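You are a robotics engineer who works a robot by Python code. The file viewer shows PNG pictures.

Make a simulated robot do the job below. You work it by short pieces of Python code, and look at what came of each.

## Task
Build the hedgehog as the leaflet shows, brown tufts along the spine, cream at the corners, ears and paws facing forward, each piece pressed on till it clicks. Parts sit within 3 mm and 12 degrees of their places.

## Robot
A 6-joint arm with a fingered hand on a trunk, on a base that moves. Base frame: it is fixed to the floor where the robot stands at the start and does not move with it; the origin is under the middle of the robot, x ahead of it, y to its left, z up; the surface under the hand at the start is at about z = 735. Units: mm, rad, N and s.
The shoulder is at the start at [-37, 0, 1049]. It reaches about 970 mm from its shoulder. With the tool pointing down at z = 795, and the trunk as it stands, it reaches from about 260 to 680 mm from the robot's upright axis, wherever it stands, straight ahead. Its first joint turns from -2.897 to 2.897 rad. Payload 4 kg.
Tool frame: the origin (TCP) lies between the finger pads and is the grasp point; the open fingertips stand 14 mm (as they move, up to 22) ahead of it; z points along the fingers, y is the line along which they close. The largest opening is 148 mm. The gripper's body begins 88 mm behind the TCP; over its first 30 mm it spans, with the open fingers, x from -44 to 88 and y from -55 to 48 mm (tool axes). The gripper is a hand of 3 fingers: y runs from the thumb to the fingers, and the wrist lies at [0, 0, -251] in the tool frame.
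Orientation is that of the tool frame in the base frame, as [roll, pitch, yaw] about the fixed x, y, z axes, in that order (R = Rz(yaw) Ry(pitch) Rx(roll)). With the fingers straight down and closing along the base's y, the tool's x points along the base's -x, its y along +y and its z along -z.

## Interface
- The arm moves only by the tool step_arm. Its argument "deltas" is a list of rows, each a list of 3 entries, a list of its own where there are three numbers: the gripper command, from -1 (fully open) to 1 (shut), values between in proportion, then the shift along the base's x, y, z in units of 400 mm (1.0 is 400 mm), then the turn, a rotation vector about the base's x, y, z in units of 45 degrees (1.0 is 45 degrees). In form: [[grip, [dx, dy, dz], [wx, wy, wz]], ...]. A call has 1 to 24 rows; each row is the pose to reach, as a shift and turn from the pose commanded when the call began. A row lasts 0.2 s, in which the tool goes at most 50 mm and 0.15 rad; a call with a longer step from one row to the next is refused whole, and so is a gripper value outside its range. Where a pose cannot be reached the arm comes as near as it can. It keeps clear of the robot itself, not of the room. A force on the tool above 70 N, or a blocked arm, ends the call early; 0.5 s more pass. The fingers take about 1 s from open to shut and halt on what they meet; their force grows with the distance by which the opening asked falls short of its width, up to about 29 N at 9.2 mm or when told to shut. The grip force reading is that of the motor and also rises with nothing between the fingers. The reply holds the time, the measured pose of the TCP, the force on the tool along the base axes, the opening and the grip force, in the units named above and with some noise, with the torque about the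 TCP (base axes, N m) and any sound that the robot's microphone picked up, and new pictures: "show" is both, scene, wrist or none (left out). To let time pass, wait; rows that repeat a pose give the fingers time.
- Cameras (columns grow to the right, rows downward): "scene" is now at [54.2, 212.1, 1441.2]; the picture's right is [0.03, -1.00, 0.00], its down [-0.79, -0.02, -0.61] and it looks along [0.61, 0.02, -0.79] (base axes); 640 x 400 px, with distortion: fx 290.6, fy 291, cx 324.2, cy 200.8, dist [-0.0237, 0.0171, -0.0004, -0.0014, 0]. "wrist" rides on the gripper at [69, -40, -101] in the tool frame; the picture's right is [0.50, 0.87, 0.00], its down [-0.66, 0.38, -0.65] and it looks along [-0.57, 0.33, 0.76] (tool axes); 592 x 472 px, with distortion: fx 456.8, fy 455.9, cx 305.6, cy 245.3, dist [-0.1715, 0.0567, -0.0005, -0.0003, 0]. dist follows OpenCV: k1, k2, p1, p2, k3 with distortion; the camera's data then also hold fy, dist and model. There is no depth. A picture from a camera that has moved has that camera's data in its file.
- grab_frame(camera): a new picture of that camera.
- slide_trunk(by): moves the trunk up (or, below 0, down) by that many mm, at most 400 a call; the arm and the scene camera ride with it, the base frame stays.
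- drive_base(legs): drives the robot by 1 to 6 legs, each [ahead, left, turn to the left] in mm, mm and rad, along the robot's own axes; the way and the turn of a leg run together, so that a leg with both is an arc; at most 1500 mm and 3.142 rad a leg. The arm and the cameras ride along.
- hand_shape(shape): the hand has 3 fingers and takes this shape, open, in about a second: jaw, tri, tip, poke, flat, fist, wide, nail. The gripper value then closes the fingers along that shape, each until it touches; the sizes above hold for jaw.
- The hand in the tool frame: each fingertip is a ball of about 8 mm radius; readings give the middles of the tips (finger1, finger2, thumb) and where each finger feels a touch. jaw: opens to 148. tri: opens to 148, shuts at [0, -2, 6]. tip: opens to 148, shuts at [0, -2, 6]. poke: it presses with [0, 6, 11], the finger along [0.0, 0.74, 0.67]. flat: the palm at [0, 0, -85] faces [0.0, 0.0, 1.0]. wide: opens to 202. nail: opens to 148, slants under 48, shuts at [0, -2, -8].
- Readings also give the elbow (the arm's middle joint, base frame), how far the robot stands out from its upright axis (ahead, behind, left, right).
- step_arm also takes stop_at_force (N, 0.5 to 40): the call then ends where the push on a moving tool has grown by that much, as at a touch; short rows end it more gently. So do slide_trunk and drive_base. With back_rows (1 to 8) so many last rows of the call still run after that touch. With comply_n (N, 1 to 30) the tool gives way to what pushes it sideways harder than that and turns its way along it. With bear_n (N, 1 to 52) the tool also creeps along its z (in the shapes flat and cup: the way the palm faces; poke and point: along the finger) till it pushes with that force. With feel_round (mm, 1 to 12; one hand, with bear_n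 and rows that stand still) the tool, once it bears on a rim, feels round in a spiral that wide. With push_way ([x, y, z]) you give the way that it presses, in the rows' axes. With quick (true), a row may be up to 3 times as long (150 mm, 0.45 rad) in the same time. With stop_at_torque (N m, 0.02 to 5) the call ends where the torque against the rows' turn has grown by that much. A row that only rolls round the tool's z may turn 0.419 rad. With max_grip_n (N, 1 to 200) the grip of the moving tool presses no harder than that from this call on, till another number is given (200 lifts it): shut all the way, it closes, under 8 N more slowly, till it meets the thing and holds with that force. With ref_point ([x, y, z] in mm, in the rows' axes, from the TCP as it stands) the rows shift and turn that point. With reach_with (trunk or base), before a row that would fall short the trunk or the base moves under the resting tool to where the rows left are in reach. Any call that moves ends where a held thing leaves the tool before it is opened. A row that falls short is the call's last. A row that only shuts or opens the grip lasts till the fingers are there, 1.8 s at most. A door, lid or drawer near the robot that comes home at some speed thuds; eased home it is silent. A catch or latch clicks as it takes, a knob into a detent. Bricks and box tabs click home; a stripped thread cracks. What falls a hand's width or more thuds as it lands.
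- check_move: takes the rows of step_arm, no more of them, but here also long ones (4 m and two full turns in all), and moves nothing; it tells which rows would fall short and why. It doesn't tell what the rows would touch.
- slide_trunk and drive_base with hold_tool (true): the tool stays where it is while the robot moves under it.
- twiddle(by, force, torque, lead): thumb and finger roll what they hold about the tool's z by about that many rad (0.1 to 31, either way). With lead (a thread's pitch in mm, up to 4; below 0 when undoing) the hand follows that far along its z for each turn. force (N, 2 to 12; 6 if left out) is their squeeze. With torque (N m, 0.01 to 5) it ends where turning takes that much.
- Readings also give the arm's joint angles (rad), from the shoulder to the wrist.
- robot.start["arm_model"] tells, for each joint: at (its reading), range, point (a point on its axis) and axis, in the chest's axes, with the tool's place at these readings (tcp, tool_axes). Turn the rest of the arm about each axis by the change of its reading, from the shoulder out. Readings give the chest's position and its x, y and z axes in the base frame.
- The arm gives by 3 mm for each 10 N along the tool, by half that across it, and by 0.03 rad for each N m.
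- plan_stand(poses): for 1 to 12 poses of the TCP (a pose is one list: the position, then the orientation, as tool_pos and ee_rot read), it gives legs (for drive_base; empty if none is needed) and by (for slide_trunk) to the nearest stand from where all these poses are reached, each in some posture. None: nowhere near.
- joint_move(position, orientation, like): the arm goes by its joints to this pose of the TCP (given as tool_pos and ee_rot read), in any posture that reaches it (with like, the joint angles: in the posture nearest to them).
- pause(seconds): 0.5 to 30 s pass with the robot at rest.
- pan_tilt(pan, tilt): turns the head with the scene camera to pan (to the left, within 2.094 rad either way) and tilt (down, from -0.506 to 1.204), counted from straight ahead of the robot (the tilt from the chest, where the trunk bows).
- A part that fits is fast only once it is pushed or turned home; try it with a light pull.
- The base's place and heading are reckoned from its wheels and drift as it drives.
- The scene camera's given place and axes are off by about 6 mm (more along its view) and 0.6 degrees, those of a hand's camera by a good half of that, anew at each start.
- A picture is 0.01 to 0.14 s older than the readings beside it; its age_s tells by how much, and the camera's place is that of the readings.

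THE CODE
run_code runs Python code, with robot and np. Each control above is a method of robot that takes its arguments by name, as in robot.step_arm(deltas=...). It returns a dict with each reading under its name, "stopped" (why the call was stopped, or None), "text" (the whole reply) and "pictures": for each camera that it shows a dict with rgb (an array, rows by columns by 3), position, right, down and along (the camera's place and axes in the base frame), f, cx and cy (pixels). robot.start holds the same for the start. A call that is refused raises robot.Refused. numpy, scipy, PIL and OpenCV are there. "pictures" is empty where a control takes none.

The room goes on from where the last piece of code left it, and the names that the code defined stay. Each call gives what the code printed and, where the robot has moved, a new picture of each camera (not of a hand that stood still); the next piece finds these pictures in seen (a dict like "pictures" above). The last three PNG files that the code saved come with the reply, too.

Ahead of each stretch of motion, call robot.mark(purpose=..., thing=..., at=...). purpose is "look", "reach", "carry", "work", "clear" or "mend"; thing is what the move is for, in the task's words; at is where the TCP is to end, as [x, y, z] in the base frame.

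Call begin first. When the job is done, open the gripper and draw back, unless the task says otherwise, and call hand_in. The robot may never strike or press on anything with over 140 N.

Request:
begin()

```text
The code runs in /workdir/runs/start0.
clock: 0.0
tool_pos: [379.0, -112.5, 1089.4]
ee_rot: [3.141, -0.001, -3.141]
wrist_force: [0.1, -0.1, -0.6]
moment: [-0.01, 0.01, 0.01]
gripper_width: 147.9
finger_force: 0.0
shape: jaw
fingertips: [[70.4, 40.7, 5.3], [-70.6, 40.7, 6.1], [-0.4, -82.0, 5.4]]
joint angles: [0.304, -0.028, 0.0, 1.749, 0.056, 1.248, -1.888]
elbow: [54.1, -10.5, 1411.8]
trunk travel left (down, up): [-200.0, 117.0]
robot x, y, heading: [0.9, -0.6, -0.003]
stands out: [462.0, 309.0, 332.0, 260.0]
chest position: [-67.2, 0.7, 1054.7]
chest axes: [[0.9839, 0.0, -0.1788], [0.0, 1.0, 0.0], [0.1788, 0.0, 0.9839]]
head pan, tilt: [0.028, 0.918]
at 0 s; pictures: scene, wrist
```

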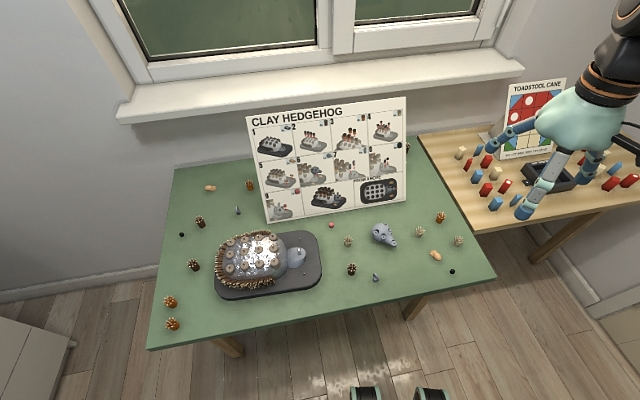

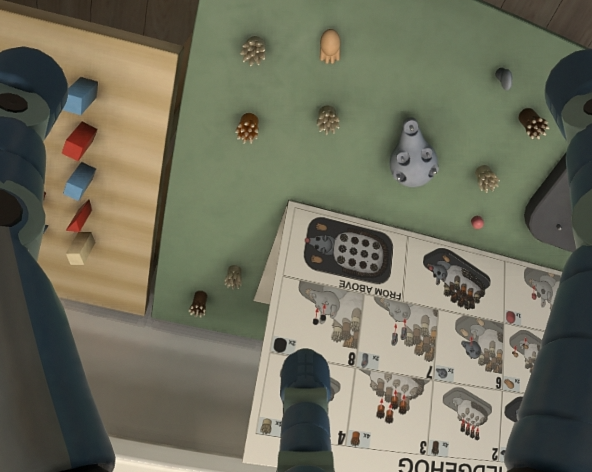

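```python
import numpy as np, cv2, os
from PIL import Image
print(os.getcwd())
print({k:(v if k not in('pictures',) else None) for k,v in robot.start.items()})
for k,p in robot.start['pictures'].items():
    print(k,{a:b for a,b in p.items() if a!='rgb'})
S0=robot.start['pictures']['scene']; W0=robot.start['pictures']['wrist']
def crop(p,x0,y0,x1,y1,s,name):
    im=p['rgb'] if isinstance(p,dict) else p
    c=cv2.resize(np.ascontiguousarray(im[y0:y1,x0:x1]),None,fx=s,fy=s,interpolation=cv2.INTER_CUBIC)
    Image.fromarray(c).save(name)
crop(S0,235,90,425,230,6,'a.png')
crop(S0,140,150,500,360,4,'b.png')
crop(np.ascontiguousarray(W0['rgb'][::-1,::-1]),40,0,360,290,4,'c.png')
```

```text
/workdir/runs/start0
{'stopped': None, 'text': 'clock: 0.0\ntool_pos: [379.0, -112.5, 1089.4]\nee_rot: [3.141, -0.001, -3.141]\nwrist_force: [0.1, -0.1, -0.6]\nmoment: [-0.01, 0.01, 0.01]\ngripper_width: 147.9\nfinger_force: 0.0\nshape: jaw\nfingertips: [[70.4, 40.7, 5.3], [-70.6, 40.7, 6.1], [-0.4, -82.0, 5.4]]\njoint angles: [0.304, -0.028, 0.0, 1.749, 0.056, 1.248, -1.888]\nelbow: [54.1, -10.5, 1411.8]\ntrunk travel left (down, up): [-200.0, 117.0]\nrobot x, y, heading: [0.9, -0.6, -0.003]\nstands out: [462.0, 309.0, 332.0, 260.0]\nchest position: [-67.2, 0.7, 1054.7]\nchest axes: [[0.9839, 0.0, -0.1788], [0.0, 1.0, 0.0], [0.1788, 0.0, 0.9839]]\nhead pan, tilt: [0.028, 0.918]', 'clock': 0.0, 'tool_pos': [379.0, -112.5, 1089.4], 'ee_rot': [3.141, -0.001, -3.141], 'wrist_force': [0.1, -0.1, -0.6], 'moment': [-0.01, 0.01, 0.01], 'gripper_width': 147.9, 'finger_force': 0.0, 'shape': 'jaw', 'fingertips': [[70.4, 40.7, 5.3], [-70.6, 40.7, 6.1], [-0.4, -82.0, 5.4]], 'joint angles': [0.304, -0.028, 0.0, 1.749, 0.056, 1.248, -1.888], 'elbow': [54.1, -10.5, 1411.8], 'trunk travel left (down, up)':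 [-200.0, 117.0], 'robot x, y, heading': [0.9, -0.6, -0.003], 'stands out': [462.0, 309.0, 332.0, 260.0], 'chest position': [-67.2, 0.7, 1054.7], 'chest axes': [[0.9839, 0.0, -0.1788], [0.0, 1.0, 0.0], [0.1788, 0.0, 0.9839]], 'head pan, tilt': [0.028, 0.918], 'pictures': None, 'arm_model': {'at': [0.30404, -0.02758, 0.0, 1.74969, 0.05637, 1.24826, -1.88827], 'range': [[-2.86234, 2.86234], [-1.46608, 2.05949], [0.0, 0.0], [0.03491, 2.56563], [-2.86234, 2.86234], [-2.00713, 2.00713], [-3.00197, 3.00197]], 'point': [[30.0, 0.0, -167.5], [30.0, 0.0, 0.0], [27.1, 0.9, 112.3], [56.4, -8.3, 375.3], [166.2, -42.7, 396.2], [387.9, -112.3, 360.8], [400.4, -112.3, 291.9]], 'axis': [[0.0, 0.0, -1.0], [0.2994, 0.9541, 0.0], [0.0, 0.0, 0.0], [0.2994, 0.9541, 0.0], [0.9432, -0.296, -0.1507], [0.307, 0.9501, 0.0558], [0.1789, -0.0001, -0.9839]], 'slides': [False, False, False, False, False, False, False], 'tcp': [432.7, -112.3, 114.2], 'tool_axes': [[-0.9839, -0.0001, -0.1789], [-0.0001, 1.0, -0.0001], [0.1789, -0.0001, -0.9839]]}}
scene {'position': array([  54.2,  212.1, 1441.2]), 'right': array([ 0.0272, -0.9996,  0.    ]), 'down': array([-0.7936, -0.0216, -0.608 ]), 'along': array([ 0.6078,  0.0166, -0.7939]), 'f': 290.6, 'cx': 324.2, 'cy': 200.8, 'fy': 291.0, 'dist': array([-0.0237,  0.0171, -0.0004, -0.0014,  0.    ]), 'model': 'radial', 'age_s': 0.113}
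wrist {'position': array([ 308.6, -151.2, 1189.3]), 'right': array([-0.4996,  0.8663,  0.0021]), 'down': array([0.6563, 0.3769, 0.6537]), 'along': array([ 0.5655,  0.3279, -0.7567]), 'f': 456.8, 'cx': 305.6, 'cy': 245.3, 'fy': 455.9, 'dist': array([-0.1715,  0.0567, -0.0005, -0.0003,  0.    ]), 'model': 'radial', 'age_s': 0.113}
at 0 s; pictures: a.png, b.png, c.png
```

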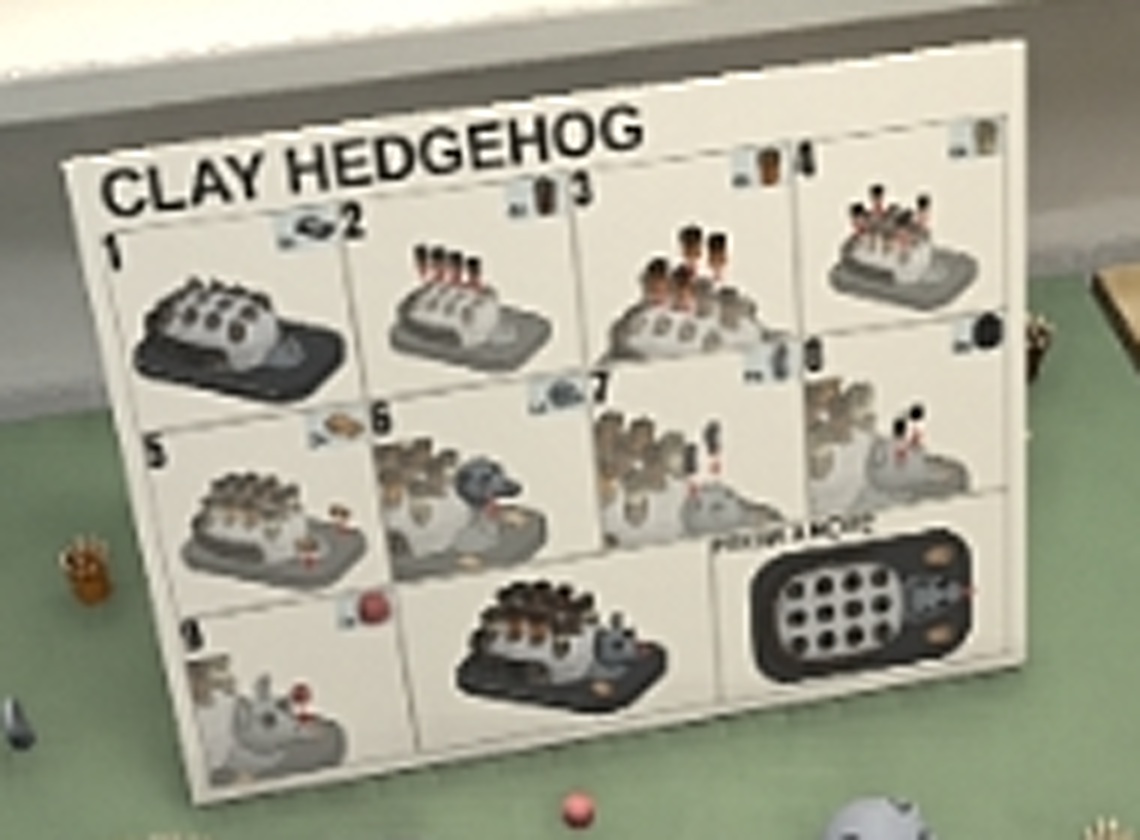

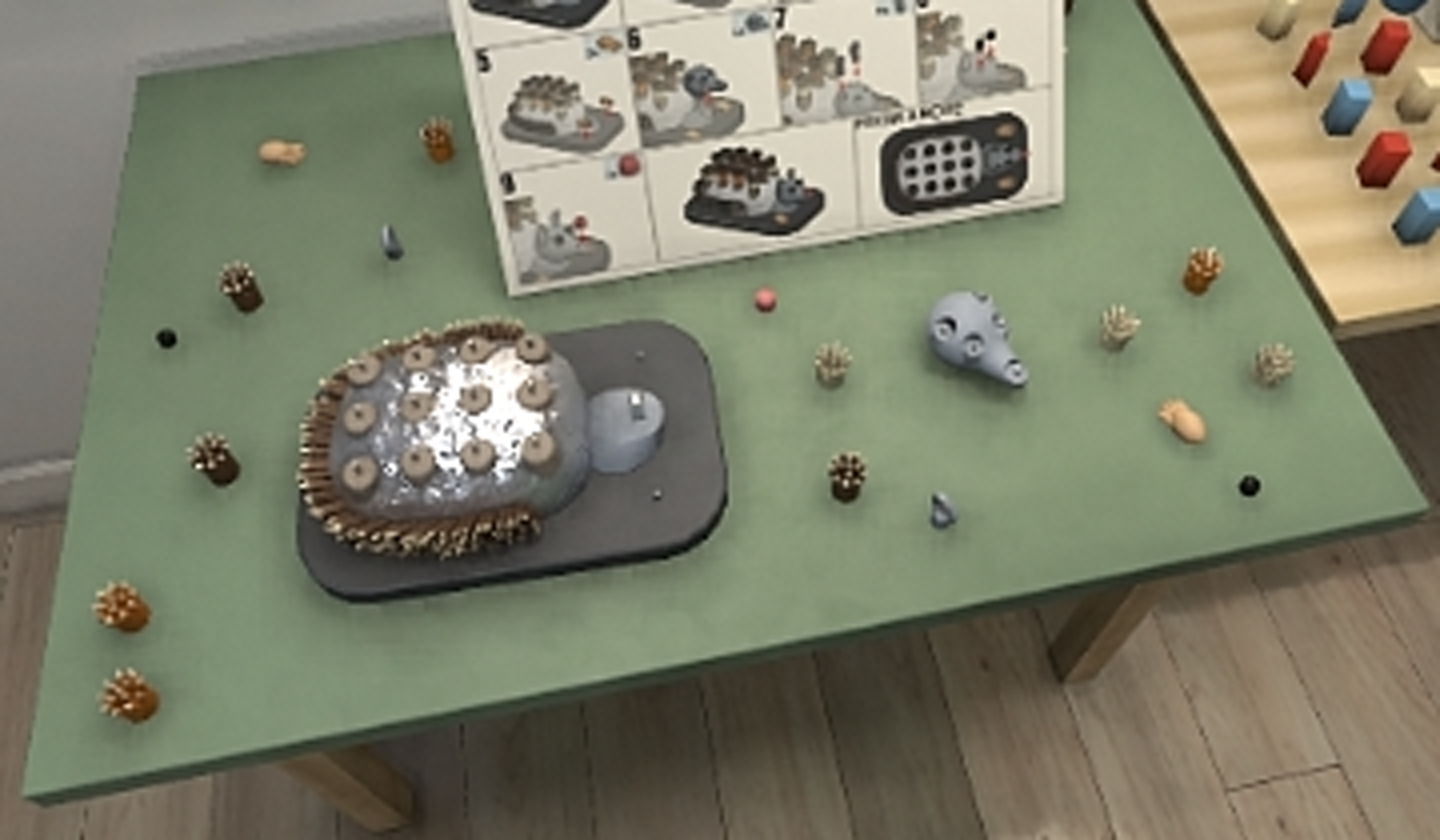

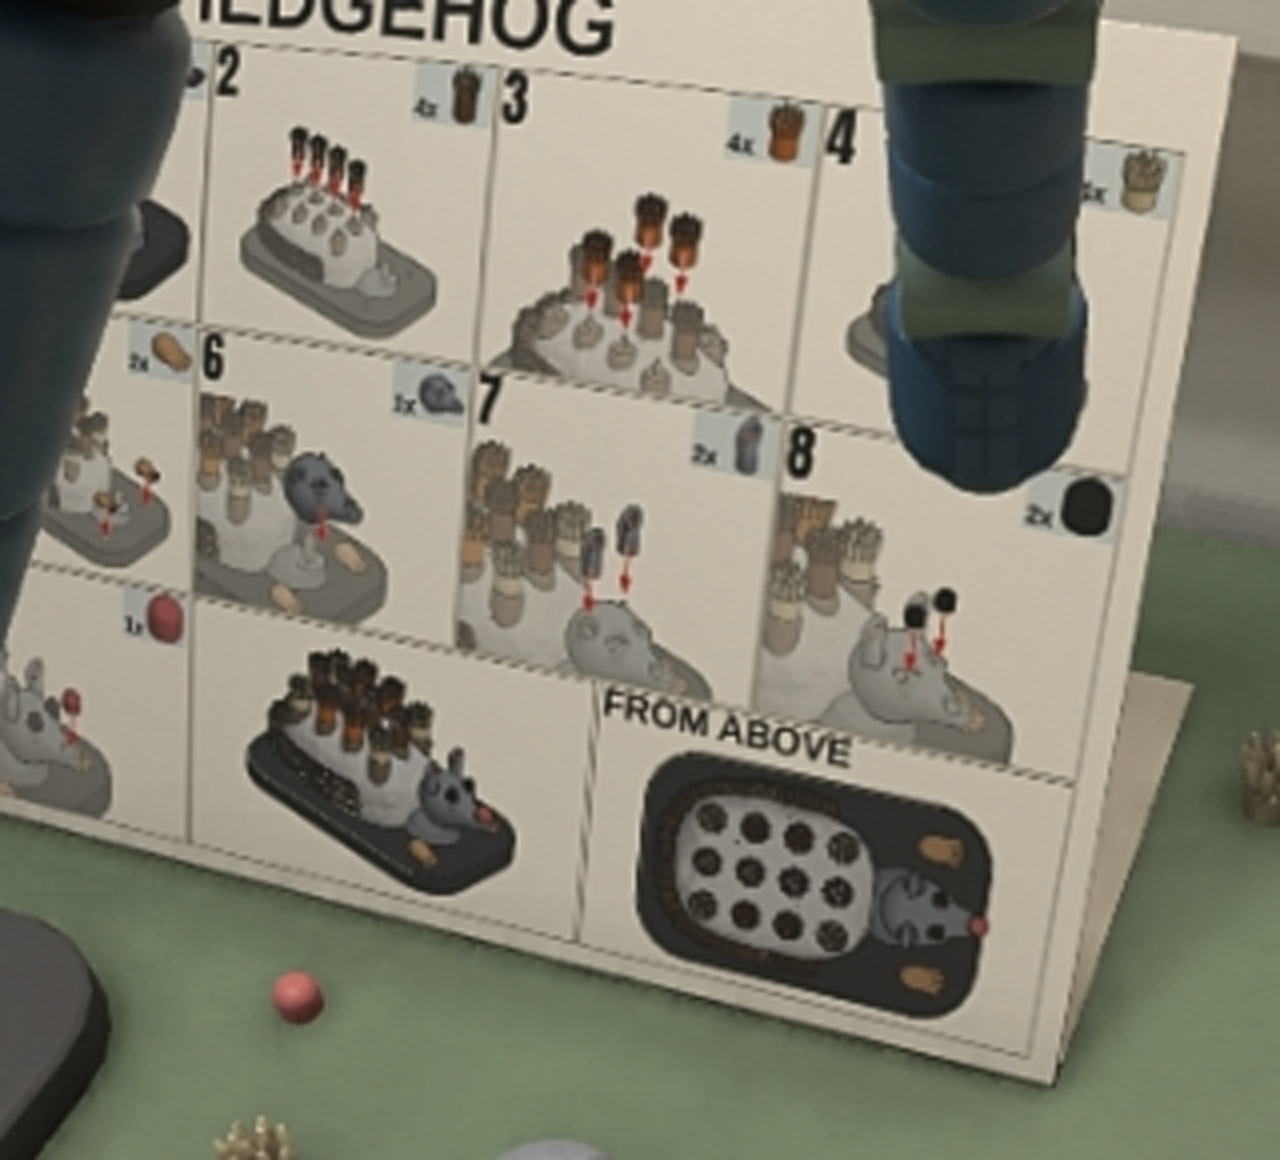

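```python
def grab(cam,n=6):
    ps=[robot.grab_frame(camera=cam)['pictures'][cam] for i in range(n)]
    p=dict(ps[-1]); p['rgb']=np.clip(np.mean([q['rgb'].astype(float) for q in ps],0)+.5,0,255).astype(np.uint8)
    for k in('position','right','down','along'): p[k]=np.mean([q[k] for q in ps],0)
    return p
def Kmat(p): return np.array([[p['f'],0,p['cx']],[0,p['fy'],p['cy']],[0,0,1]])
def Rc(p):
    M=np.array([p['right'],p['down'],p['along']]).T
    u,s,vt=np.linalg.svd(M); return u@vt
def ray(p,uv):
    n=cv2.undistortPointsIter(np.array([[uv]],float),Kmat(p),np.array(p['dist'],float),None,None,(3,50,1e-9))[0,0]
    d=Rc(p)@np.array([n[0],n[1],1]); return d/np.linalg.norm(d)
def hit(p,uv,z):
    d=ray(p,uv); o=np.array(p['position']); return o+d*(z-o[2])/d[2]
def proj(p,X):
    X=np.atleast_2d(np.array(X,float)); c=(X-p['position'])@Rc(p)
    return cv2.projectPoints(c,np.zeros(3),np.zeros(3),Kmat(p),np.array(p['dist'],float))[0][:,0]
def tri(obs):
    A=np.zeros((3,3));b=np.zeros(3)
    for p,uv in obs:
        d=ray(p,uv);M=np.eye(3)-np.outer(d,d);A+=M;b+=M@p['position']
    X=np.linalg.solve(A,b); return X,[np.round(proj(p,X)[0]-uv,1) for p,uv in obs]
r=robot.grab_frame(camera='scene'); print(r['text'])
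S0=grab('scene',10); W0=grab('wrist',10)
np.set_printoptions(precision=1,suppress=True,linewidth=160)
pts={'br1':(200,224),'br2':(195,267),'br3':(351,271),'br4':(408,150),'or1':(172,303),'or2':(174,325),'or3':(250,187),'or4':(439,219),'cr1':(348,243),'cr2':(419,233),'cr3':(457,242),'paw1':(210,188),'paw2':(436,256),'ear1':(238,212),'ear2':(375,279),'eye1':(181.5,234.5),'eye2':(452,271.5),'nose':(331,225),'head':(381,233),
't1':(146,348),'t2':(497,277),'t3':(174,169),'t4':(418,135),'l1':(268,223.5),'l2':(406,201)}
for k,v in pts.items(): print(k,hit(S0,v,740))
print(tri([(S0,(331,225)),(W0,(477.5,222))]))
print(tri([(S0,(436,256)),(W0,(330,45))]))
print(tri([(S0,(406,201)),(W0,(289,201))]))
print('cr4',hit(W0,(233,273),745),'br4',hit(W0,(199,299),745))
crop(S0,200,215,335,310,9,'a.png')
crop(W0,200,10,560,240,4,'b.png')
crop(W0,370,100,460,200,10,'c.png')
```

```text
taken
br1 [497.5 580.8 740. ]
br2 [365.7 555.9 740. ]
br3 [366.1 151.6 740. ]
br4 [823.9 -62.3 740. ]
or1 [271.8 583.9 740. ]
or2 [222.1 562.  740. ]
or3 [639.4 462.2 740. ]
or4 [ 533.4 -109.5  740. ]
cr1 [447.5 157.6 740. ]
cr2 [484.4 -42.9 740. ]
cr3 [ 458.1 -143.4  740. ]
paw1 [631.9 587.8 740. ]
paw2 [414.1 -76.4 740. ]
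ear1 [542.4 480.2 740. ]
ear2 [346.   91.6 740. ]
eye1 [461.4 622.8 740. ]
eye2 [ 370.9 -108.9  740. ]
nose [504.6 204.9 740. ]
head [481.7  64.2 740. ]
t1 [172.7 607.2 740. ]
t2 [ 358.5 -220.9  740. ]
t3 [710.4 730.  740. ]
t4 [ 906.  -111.5  740. ]
l1 [504.7 385.6 740. ]
l2 [597.  -22.4 740. ]
(array([496.5, 204.9, 751.7]), [array([0. , 0.2]), array([-0.1,  0.4])])
(array([405.4, -68.2, 759.1]), [array([-0.2, -0.4]), array([ 0.1, -1.3])])
(array([580.5, -15.4, 760.8]), [array([0. , 0.1]), array([-0.1,  0.3])])
cr4 [733.2 -19.5 745. ] br4 [806.8 -41.1 745. ]
at 0 s; pictures: a.png, b.png, c.png
```

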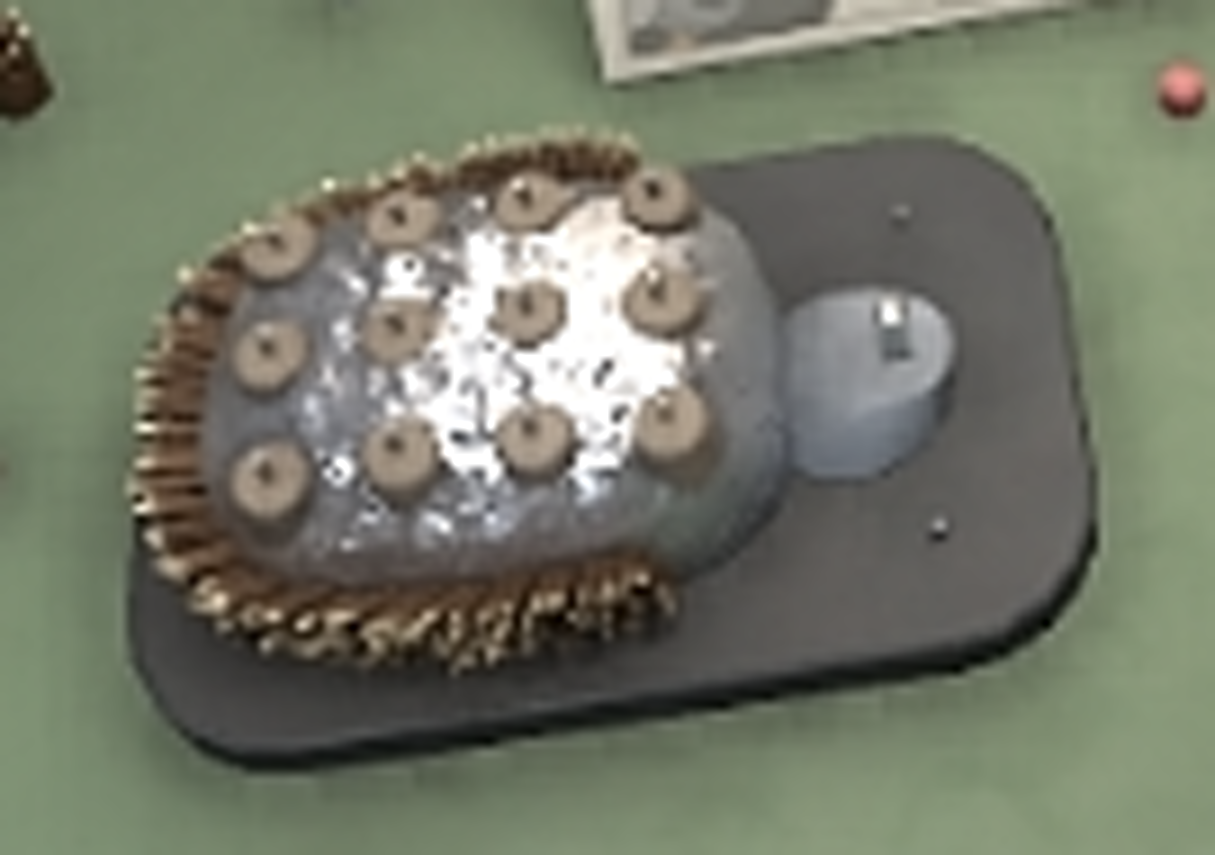

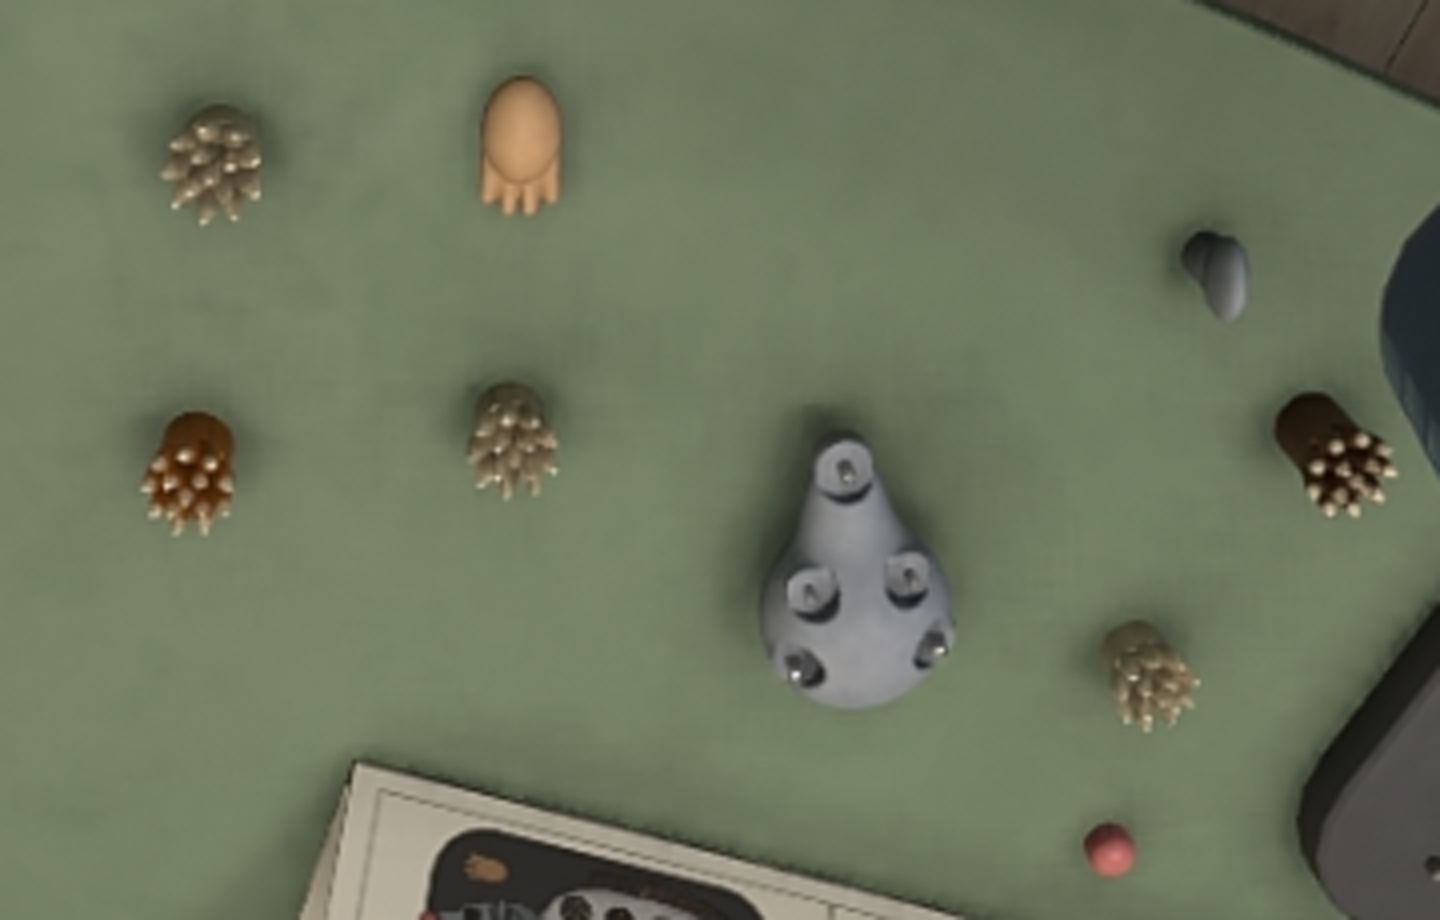

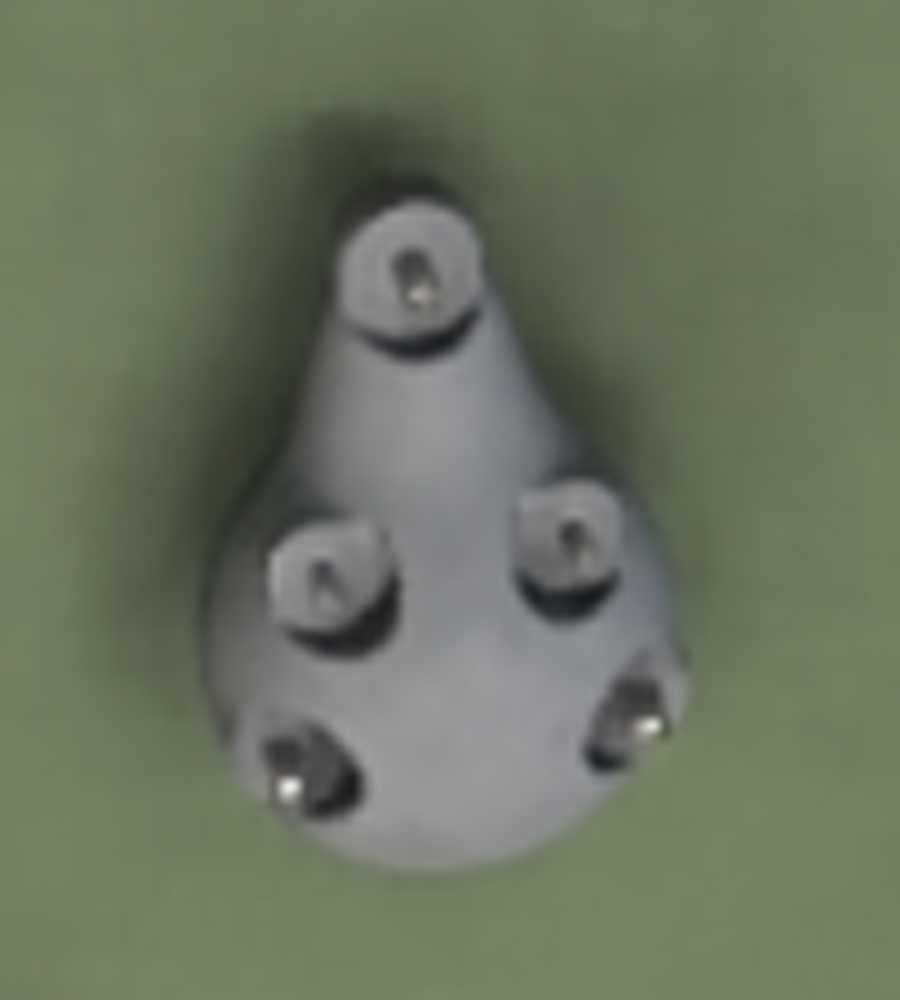

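```python
from scipy.spatial.transform import Rotation as Rot
print('TR',tri([(S0,(405.8,96.7)),(W0,(242.5,462.5))]))
print('back corner',hit(W0,(253.5,300.5),745))
print('table corner t4',tri([(S0,(418,135)),(W0,(152,320))]))
for nm,uv in dict(leg1=(235,355),leg2=(408,320),wh1=(365,388),wh2=(430,390)).items(): print(nm,hit(S0,uv,0),hit(S0,uv,150))
for z in(740,750):
  print(z,[hit(S0,uv,z) for uv in[(268,223.5),(406,201)]])
for z in (980,1000,1020,1040): print(z,hit(S0,(246,116.5),z),hit(S0,(405.8,96.7),z))
for z in (850,900,950): print('sill',z,hit(S0,(116,118),z),hit(S0,(524,67),z))
def body(uv9): return (200+uv9[0]/9-.5,215+uv9[1]/9-.5)
P9=[(278,250),(402,220),(528,203),(656,198),(268,355),(397,332),(528,312),(660,300),(268,482),(398,455),(533,438),(672,425)]
for q in P9: print(hit(S0,body(q),815))
print('neck',hit(S0,body((897,352)),780),'pawpins',hit(S0,body((900,215)),757),hit(S0,body((938,533)),757))
crop(W0,130,180,330,400,5,'a.png')
crop(S0,0,0,640,400,2,'b.png')
```

```text
TR (array([ 731.5,   18.5, 1004. ]), [array([-0.5,  1.5]), array([-1.9,  3.6])])
back corner [769.4  28.8 745. ]
table corner t4 (array([853.6, -92.2, 777.9]), [array([-0.2,  1.2]), array([-1.2,  2.5])])
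leg1 [281.3 615.8   0. ] [257.6 573.8 150. ]
leg2 [ 452.3 -178.     0. ] [ 410.9 -137.4  150. ]
wh1 [171.7  42.9   0. ] [159.4  60.5 150. ]
wh2 [ 171.  -229.8    0. ] [ 158.9 -183.8  150. ]
740 [array([504.7, 385.6, 740. ]), array([597. , -22.4, 740. ])]
750 [array([498.3, 383.2, 750. ]), array([589.3, -19.1, 750. ])]
980 [674.9 430.4 980. ] [776.1   5.3 980. ]
1000 [ 647.9  420.9 1000. ] [ 744.8   14.3 1000. ]
1020 [ 621.   411.5 1020. ] [ 713.5   23.3 1020. ]
1040 [ 594.1  402.  1040. ] [ 682.2   32.2 1040. ]
sill 850 [831.5 919.9 850. ] [1203.6 -560.1  850. ]
sill 900 [765.7 860.  900. ] [1106.4 -494.8  900. ]
sill 950 [700.  800.1 950. ] [1009.2 -429.5  950. ]
[399.5 451.4 815. ]
[409.7 419.4 815. ]
[416.1 385.7 815. ]
[418.6 350.7 815. ]
[368.  447.1 815. ]
[375.7 414.2 815. ]
[382.7 380.2 815. ]
[387.3 345.3 815. ]
[332.1 439.  815. ]
[340.6 407.  815. ]
[346.3 372.9 815. ]
[351.  337.3 815. ]
neck [391.5 284.3 780. ] pawpins [448.6 289.5 757. ] [348.2 271.1 757. ]
at 0 s; pictures: a.png, b.png
```

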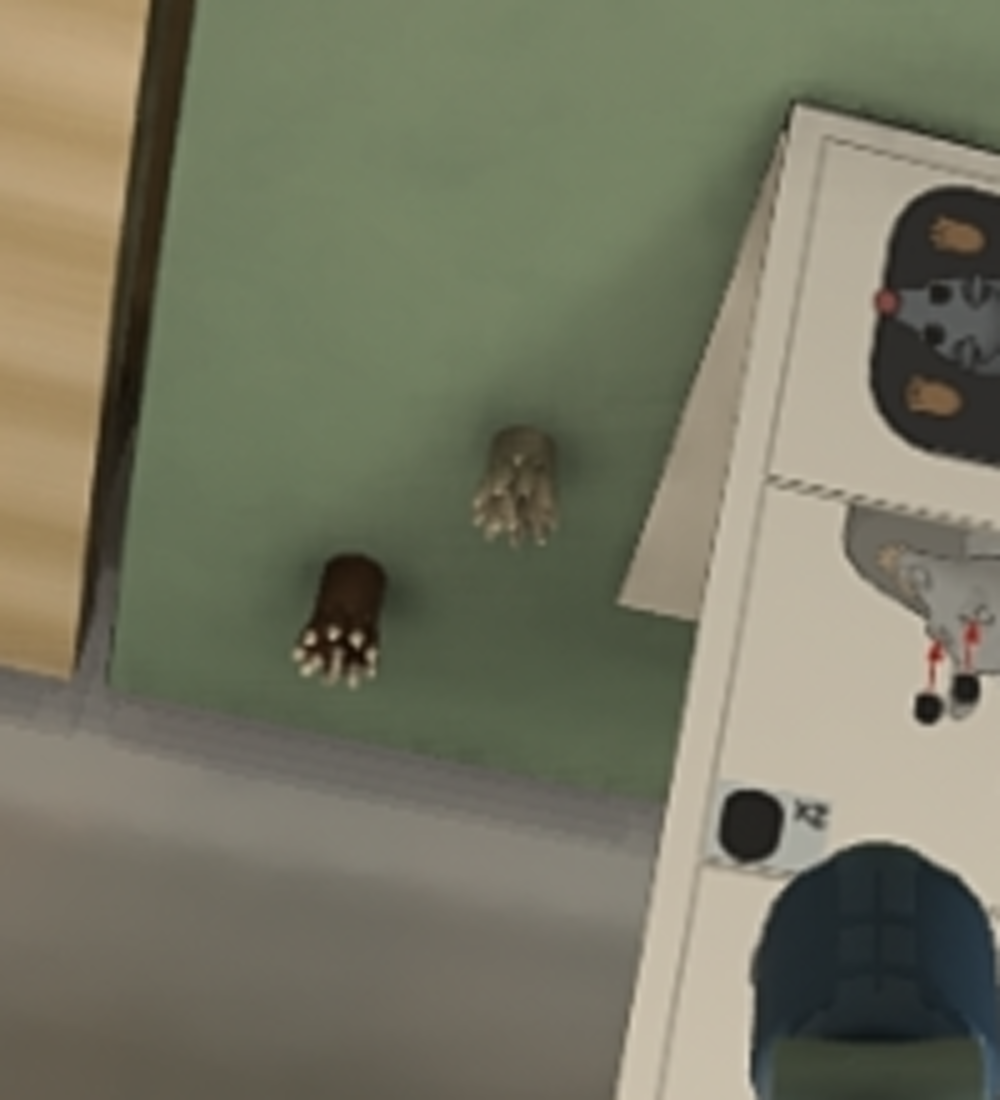

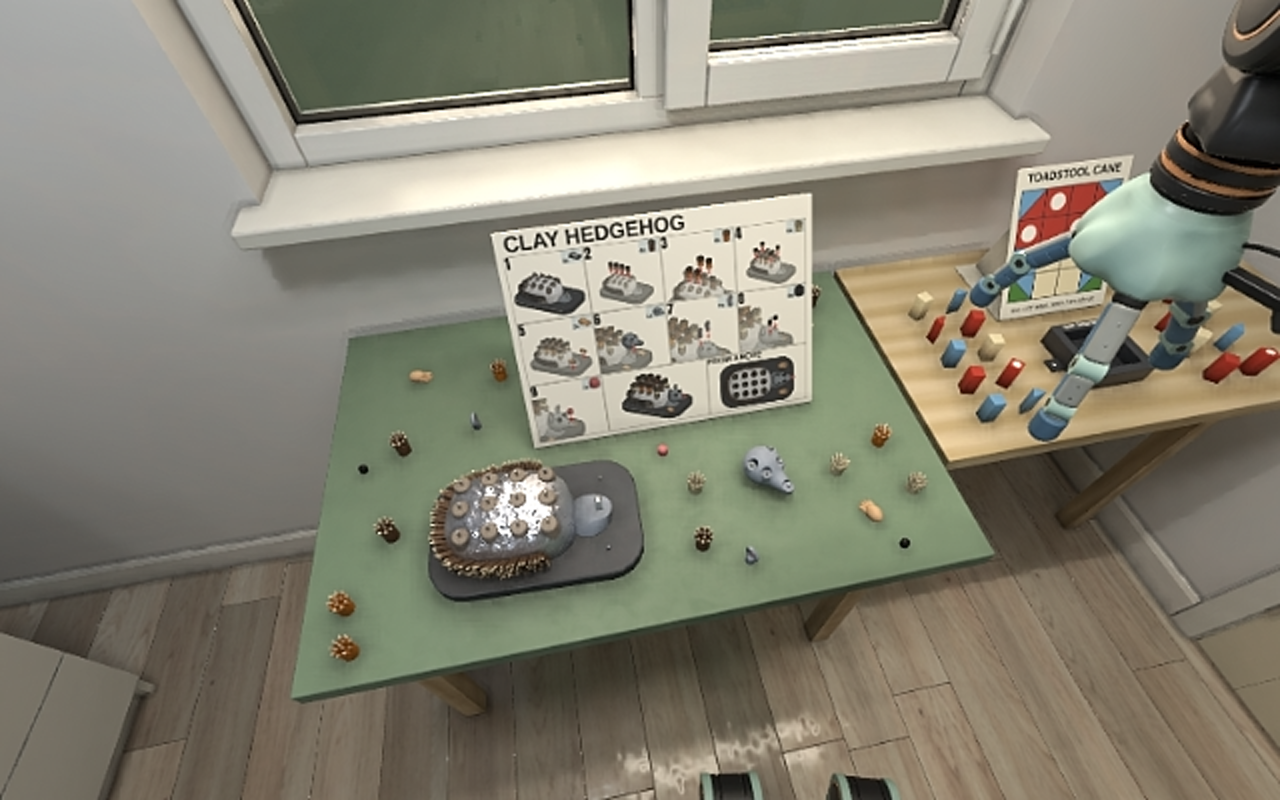

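```python
def pose(x,y,z,yaw=np.pi): return [x,y,z,np.pi,0,yaw]
sets={'body':[pose(400,280,800),pose(350,440,830),pose(400,280,950)],
'left':[pose(400,280,800),pose(350,440,830),pose(632,588,750),pose(639,462,760),pose(222,562,760),pose(461,622,750)],
'allnear':[pose(400,280,800),pose(350,440,830),pose(632,588,750),pose(222,562,760),pose(533,-110,760),pose(458,-143,760)],
'br4':[pose(810,-45,760),pose(810,-45,900)],
'br4+body':[pose(810,-45,760),pose(810,-45,900),pose(400,280,800),pose(350,440,830)],
'all':[pose(810,-45,760),pose(400,280,800),pose(350,440,830),pose(632,588,750),pose(222,562,760),pose(458,-143,760)]}
for k,v in sets.items():
    try:
        r=robot.plan_stand(poses=v); print(k,r['text'])
    except Exception as e: print(k,e)
print(robot.check_move(deltas=[[-1,[(810-379)/400,(-45+112)/400,(760-1089)/400],[0,0,0]]])['text'])
print(robot.check_move(deltas=[[-1,[(632-379)/400,(588+112)/400,(760-1089)/400],[0,0,0]]])['text'])
```

```text
body legs: []
by: 0.0
left legs: [[150.0, 225.0, 0.0]]
by: 0.0
allnear legs: [[150.0, 225.0, 0.0]]
by: 0.0
br4 legs: [[225.0, 75.0, 0.0]]
by: 100.0
br4+body legs: [[225.0, 75.0, 0.0]]
by: 100.0
all legs: [[225.0, 75.0, 0.0]]
by: 100.0
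would fall short: row 1 (row 1: the arm is stretched; short by 164.0 mm and 0.0 rad; no clear posture reaches the last pose from here; it does with the base 200.0 mm ahead and 0.0 to the left; with reach_with the robot looks for a place from which the rows are in reach)
fingertips at the last pose, as now bent (base frame): [[739.0, -4.0, 754.0], [881.0, -4.0, 754.0], [810.0, -127.0, 754.0]]
would fall short: row 1 (row 1: the arm is stretched; short by 216.0 mm and 0.0 rad; no clear posture reaches the last pose from here; it does with the base 212.0 mm ahead and 212.0 to the left; with reach_with the robot looks for a place from which the rows are in reach)
fingertips at the last pose, as now bent (base frame): [[561.0, 629.0, 754.0], [703.0, 629.0, 754.0], [632.0, 506.0, 754.0]]
at 0 s; pictures: scene, wrist
```

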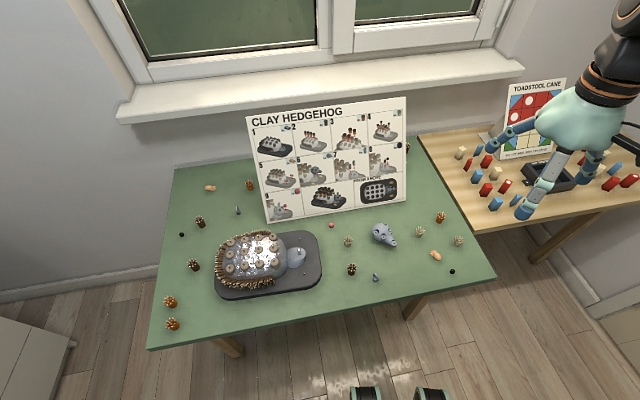

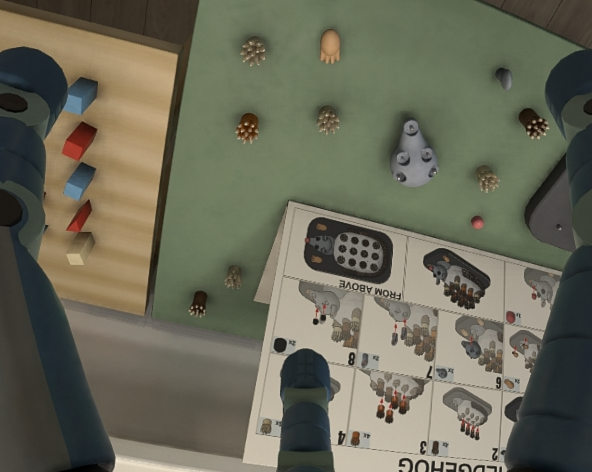

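```python
TH=0.221; UU=np.array([np.cos(TH),np.sin(TH),0]); VV=np.array([-np.sin(TH),np.cos(TH),0]); O=np.array([265,193,0.])
def uv(X): X=np.array(X,float); return np.array([(X-O)@UU,(X-O)@VV,X[2]])
def xy(u,v,z=0): return O+u*UU+v*VV+np.array([0,0,z])
for z in (900,930,960,990,1020):
    print(z,'scene',uv(hit(S0,(300,98),z)),uv(hit(S0,(480,76),z)),'wrist',uv(hit(W0,(120,440),z)),uv(hit(W0,(235,460),z)))
for nm,q in dict(corner=(289,201),back=(253.5,300.5),cr4=(234.3,270.5),br4=(200.5,296),t4=(152,317)).items(): print(nm,uv(hit(W0,q,740)),uv(hit(W0,q,750)))
crop(W0,80,300,300,472,4,'a.png')

R0=np.diag([-1.,1,-1])
def Rpsi(deg): return Rot.from_euler('z',deg,degrees=True).as_matrix()@R0
LAST=dict(robot.start); GRIP=[-1.]
LOG=[]
def upd(r):
    global LAST
    if 'tool_pos' in r: LAST=r
    return r
def cur(): return np.array(LAST['tool_pos'],float),Rot.from_euler('xyz',LAST['ee_rot']).as_matrix()
def psi_of(R): M=R@R0; return np.degrees(np.arctan2(M[1,0],M[0,0]))
def gw(w): return float(np.clip(1-2*w/148,-1,1))
def brief(r):
    keys=['clock','tool_pos','wrist_force','moment','gripper_width','finger_force','fingertips','joint angles']
    known=('clock','tool_pos','ee_rot','wrist_force','moment','gripper_width','finger_force','shape','fingertips','joint angles','elbow','trunk travel','robot x','stands out','chest','head pan')
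    R=Rot.from_euler('xyz',r['ee_rot']).as_matrix()
    print(' | '.join(f"{r[k]}" if k in('clock','tool_pos') else f"{k[:9]} {r[k]}" for k in keys if k in r),'| psi %.1f z'%psi_of(R),np.array2string(R[:,2],precision=3))
    ex=[l for l in r['text'].split('\n') if not l.startswith(known)]
    if ex or r['stopped']: print('   >>',r['stopped'],ex)
def plan(wps,R1=None,grip=None,v=40,w=0.13,rot_span=(0,1),grip_span=(0,.7),round_=35,rotvec=None):
    """rows along a rounded polyline with eased speed"""
    p0,Ra=cur(); P=[p0]+[np.array(q,float) for q in wps]
    pts=[P[0]]
    for i in range(1,len(P)-1):
        a,b,c=P[i-1],P[i],P[i+1]; la,lc=np.linalg.norm(a-b),np.linalg.norm(c-b)
        ra=min(round_,la*.5); rc=min(round_,lc*.5)
        A=b+(a-b)/max(la,1e-6)*ra; C=b+(c-b)/max(lc,1e-6)*rc
        for t in np.linspace(0,1,12): pts.append((1-t)**2*A+2*t*(1-t)*b+t*t*C)
    pts.append(P[-1]); pts=np.array(pts)
    s=np.r_[0,np.cumsum(np.linalg.norm(np.diff(pts,axis=0),axis=1))]; L=s[-1]
    rv=np.zeros(3) if R1 is None else Rot.from_matrix(R1@Ra.T).as_rotvec()
    if rotvec is not None: rv=np.array(rotvec,float)
    g0=GRIP[0]; g1=g0 if grip is None else grip
    for n in range(1,200):
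        t=(np.arange(n)+.5)/n; ramp=min(.5,2.5/n); sp=np.minimum(1,np.minimum(t,1-t)/ramp); f=np.cumsum(sp)/sp.sum()
        pp=np.array([np.interp(f*L,s,pts[:,k]) for k in range(3)]).T if L>1e-6 else np.tile(P[-1],(n,1))
        tt=(np.arange(n)+1)/n
        fr=np.clip((tt-rot_span[0])/(rot_span[1]-rot_span[0]),0,1); fr=.7*fr+.3*(3*fr**2-2*fr**3)
        if np.linalg.norm(np.diff(np.vstack([p0,pp]),axis=0),axis=1).max()<=v and np.diff(np.r_[0,fr]).max()*np.linalg.norm(rv)<=w: break
    fg=np.clip((tt-grip_span[0])/(grip_span[1]-grip_span[0]),0,1)
    return [(g0+(g1-g0)*fg[i],pp[i],Rot.from_rotvec(rv*fr[i]).as_matrix()@Ra) for i in range(n)]
def torows(seq,p0,Ra): return [[float(g),[float(a) for a in (p-p0)/400],[float(a) for a in Rot.from_matrix(R@Ra.T).as_rotvec()/(np.pi/4)]] for g,p,R in seq]
def run(seq,quiet=False,**kw):
    p0,Ra=cur(); k=int(np.ceil(len(seq)/24)); m=int(np.ceil(len(seq)/k))
    for i in range(0,len(seq),m):
        part=seq[i:i+m]
        r=upd(robot.step_arm(deltas=torows(part,p0,Ra),**kw)); GRIP[0]=part[-1][0]
        p0,Ra=part[-1][1],part[-1][2]
        if r['stopped']: break
    if not quiet: brief(r)
    return r
def chk(seq):
    p0,Ra=cur(); idx=np.unique(np.linspace(0,len(seq)-1,min(24,len(seq))).round().astype(int))
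    t=robot.check_move(deltas=torows([seq[i] for i in idx],p0,Ra))['text']; print(len(seq),'rows;',t.split('\n')[0]); return t
def go(wps,R1=None,grip=None,kw={},**a):
    seq=plan(wps,R1,grip,**a); p0,Ra=cur(); idx=np.unique(np.linspace(0,len(seq)-1,min(24,len(seq))).round().astype(int))
    t=robot.check_move(deltas=torows([seq[i] for i in idx],p0,Ra))['text']
    if 'would fall short' in t: raise RuntimeError(t)
    return run(seq,**kw)
print(robot.check_move(deltas=[[-1,[0,0,-.1],[0,0,0]]])['text'])
```

```text
900 scene [629.5 -18.8 900. ] [ 643.7 -663.4  900. ] wrist [ 645.  -417.2  900. ] [ 649.3 -244.4  900. ]
930 scene [583.4 -14.2 930. ] [ 596.8 -623.   930. ] wrist [ 574.7 -409.7  930. ] [ 578.6 -254.8  930. ]
960 scene [537.4  -9.6 960. ] [ 550.  -582.6  960. ] wrist [ 504.4 -402.3  960. ] [ 507.8 -265.3  960. ]
990 scene [491.3  -4.9 990. ] [ 503.1 -542.3  990. ] wrist [ 434.1 -394.8  990. ] [ 437.1 -275.8  990. ]
1020 scene [ 445.3   -0.3 1020. ] [ 456.3 -501.9 1020. ] wrist [ 363.8 -387.4 1020. ] [ 366.3 -286.3 1020. ]
corner [ 276. -269.  740.] [ 269.1 -270.7  750. ]
back [ 461.6 -269.9  740. ] [ 450.6 -271.6  750. ]
cr4 [ 409.9 -308.8  740. ] [ 400.1 -309.6  750. ]
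br4 [ 475.8 -346.   740. ] [ 464.5 -346.   750. ]
t4 [ 547.6 -412.   740. ] [ 534.7 -410.5  750. ]
every row is in reach
fingertips at the last pose, as now bent (base frame): [[308.0, -71.0, 1043.0], [450.0, -71.0, 1043.0], [379.0, -194.0, 1043.0]]
at 0 s; pictures: scene, wrist, a.png
```

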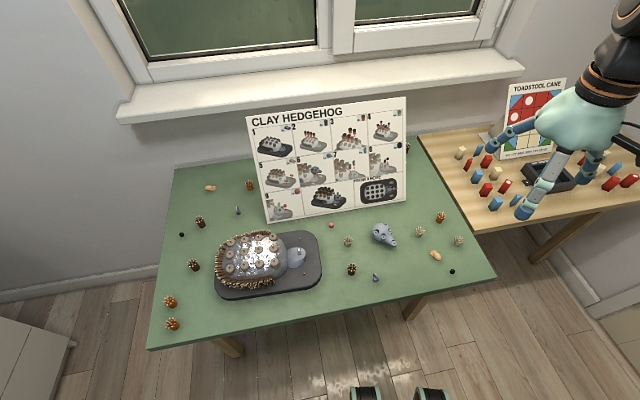

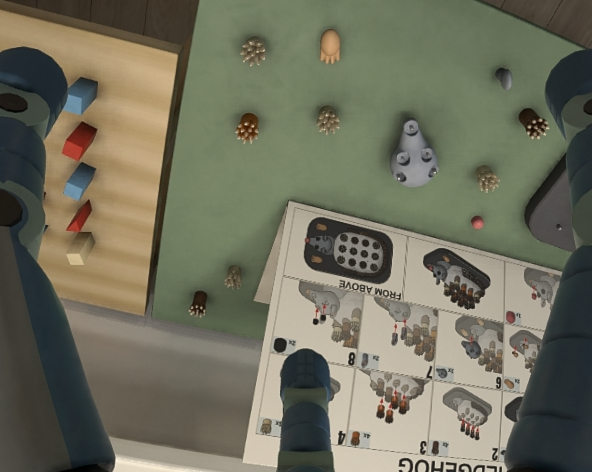

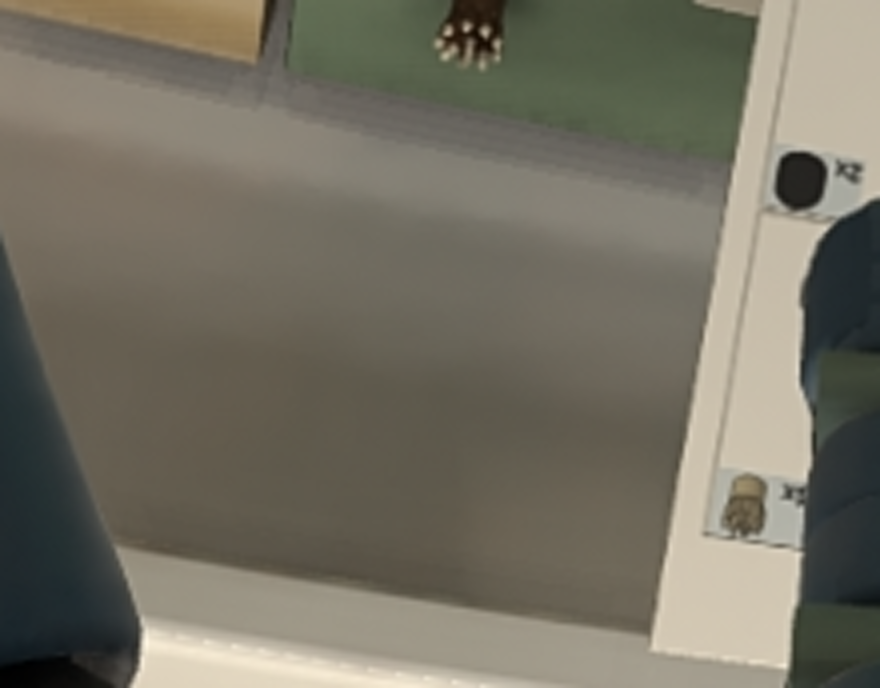

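```python
robot.mark(purpose='reach',thing='brown tuft',at=[583,-137,1089])
r=upd(robot.drive_base(legs=[[177,-131,0.224]])); print(r['text'])
r=upd(robot.hand_shape(shape='tip')); print(r['text'])
S1=grab('scene',8); W1=grab('wrist',8)
```

```text
clock: 6.3
tool_pos: [576.0, -131.3, 1089.4]
ee_rot: [-3.141, 0.0, -2.922]
wrist_force: [0.2, 0.0, 0.2]
moment: [-0.02, -0.01, 0.0]
gripper_width: 147.9
finger_force: 0.1
shape: jaw
fingertips: [[70.4, 40.7, 5.3], [-70.6, 40.7, 6.1], [-0.4, -82.0, 5.4]]
joint angles: [0.304, -0.028, 0.0, 1.749, 0.056, 1.248, -1.888]
elbow: [235.2, -99.3, 1410.1]
trunk travel left (down, up): [-200.0, 117.0]
robot x, y, heading: [180.6, -107.0, 0.221]
stands out: [462.0, 309.0, 332.0, 260.0]
chest position: [115.7, -118.4, 1054.2]
chest axes: [[0.9603, 0.2143, -0.1788], [-0.2179, 0.976, 0.0], [0.1745, 0.0389, 0.9839]]
head pan, tilt: [0.028, 0.918]
stops so far: 1
stopped in leg 1: the robot was blocked (the scanner: something stands in the base's way); the commanded pose is now the measured one
clock: 7.2
tool_pos: [576.0, -131.3, 1089.4]
ee_rot: [-3.141, 0.0, -2.922]
wrist_force: [0.1, -0.9, -0.1]
moment: [-0.01, 0.01, -0.02]
gripper_width: 147.9
finger_force: 0.1
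shape: tip
fingertips: [[70.4, 40.7, 5.3], [-70.6, 40.7, 6.1], [-0.4, -82.0, 5.4]]
joint angles: [0.304, -0.028, 0.0, 1.749, 0.056, 1.248, -1.888]
elbow: [235.2, -99.3, 1410.1]
trunk travel left (down, up): [-200.0, 117.0]
robot x, y, heading: [180.6, -107.0, 0.221]
stands out: [462.0, 309.0, 332.0, 260.0]
chest position: [115.7, -118.4, 1054.2]
chest axes: [[0.9603, 0.2143, -0.1788], [-0.2179, 0.976, 0.0], [0.1745, 0.0389, 0.9839]]
head pan, tilt: [0.028, 0.918]
stops so far: 1
at 7 s; pictures: scene, wrist
```

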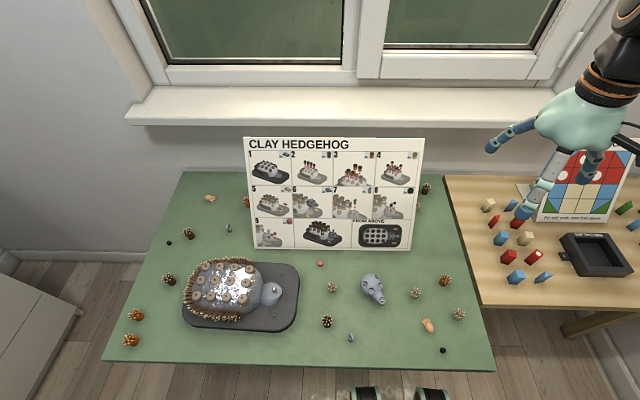

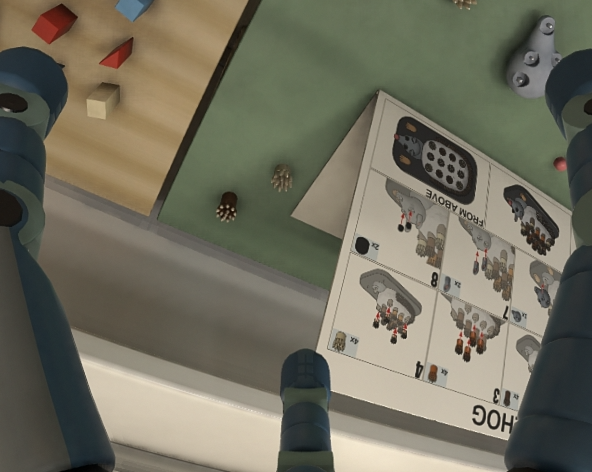

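```python
crop(S1,170,245,310,340,9,'a.png')
crop(S1,235,130,430,260,7,'b.png')
crop(S1,300,240,480,365,7,'c.png')
print('nose',tri([(S0,(331,225)),(S1,(320.3,263.5))]),tri([(W0,(477.5,222)),(W1,(561,164))]))
print('corner',tri([(S0,(406,201)),(S1,(411.5,249.5))]),tri([(W0,(289,201)),(W1,(378.5,89.5))]))
print('top',tri([(S0,(405.8,96.7)),(S1,(424,139))]),tri([(W0,(242.5,462.5)),(W1,(315.5,352))]))
```

```text
nose (array([507.8, 205.3, 735.6]), [array([-0.1, -0.1]), array([0.1, 0.2])]) (array([504. , 219.9, 733.1]), [array([0., 0.]), array([-0. , -0.1])])
corner (array([622.5, -31.3, 709. ]), [array([-0.5, -0.4]), array([0.5, 0.6])]) (array([599.3,  -6.5, 730. ]), [array([-0.4, -0.4]), array([0.4, 0.6])])
top (array([ 728. ,   20.1, 1011.7]), [array([-0.3, -0.4]), array([0.3, 0.5])]) (array([ 708.3,    4.7, 1004. ]), [array([-5.2, -7.7]), array([ 6.2, 10.8])])
at 7 s; pictures: a.png, b.png, c.png
```

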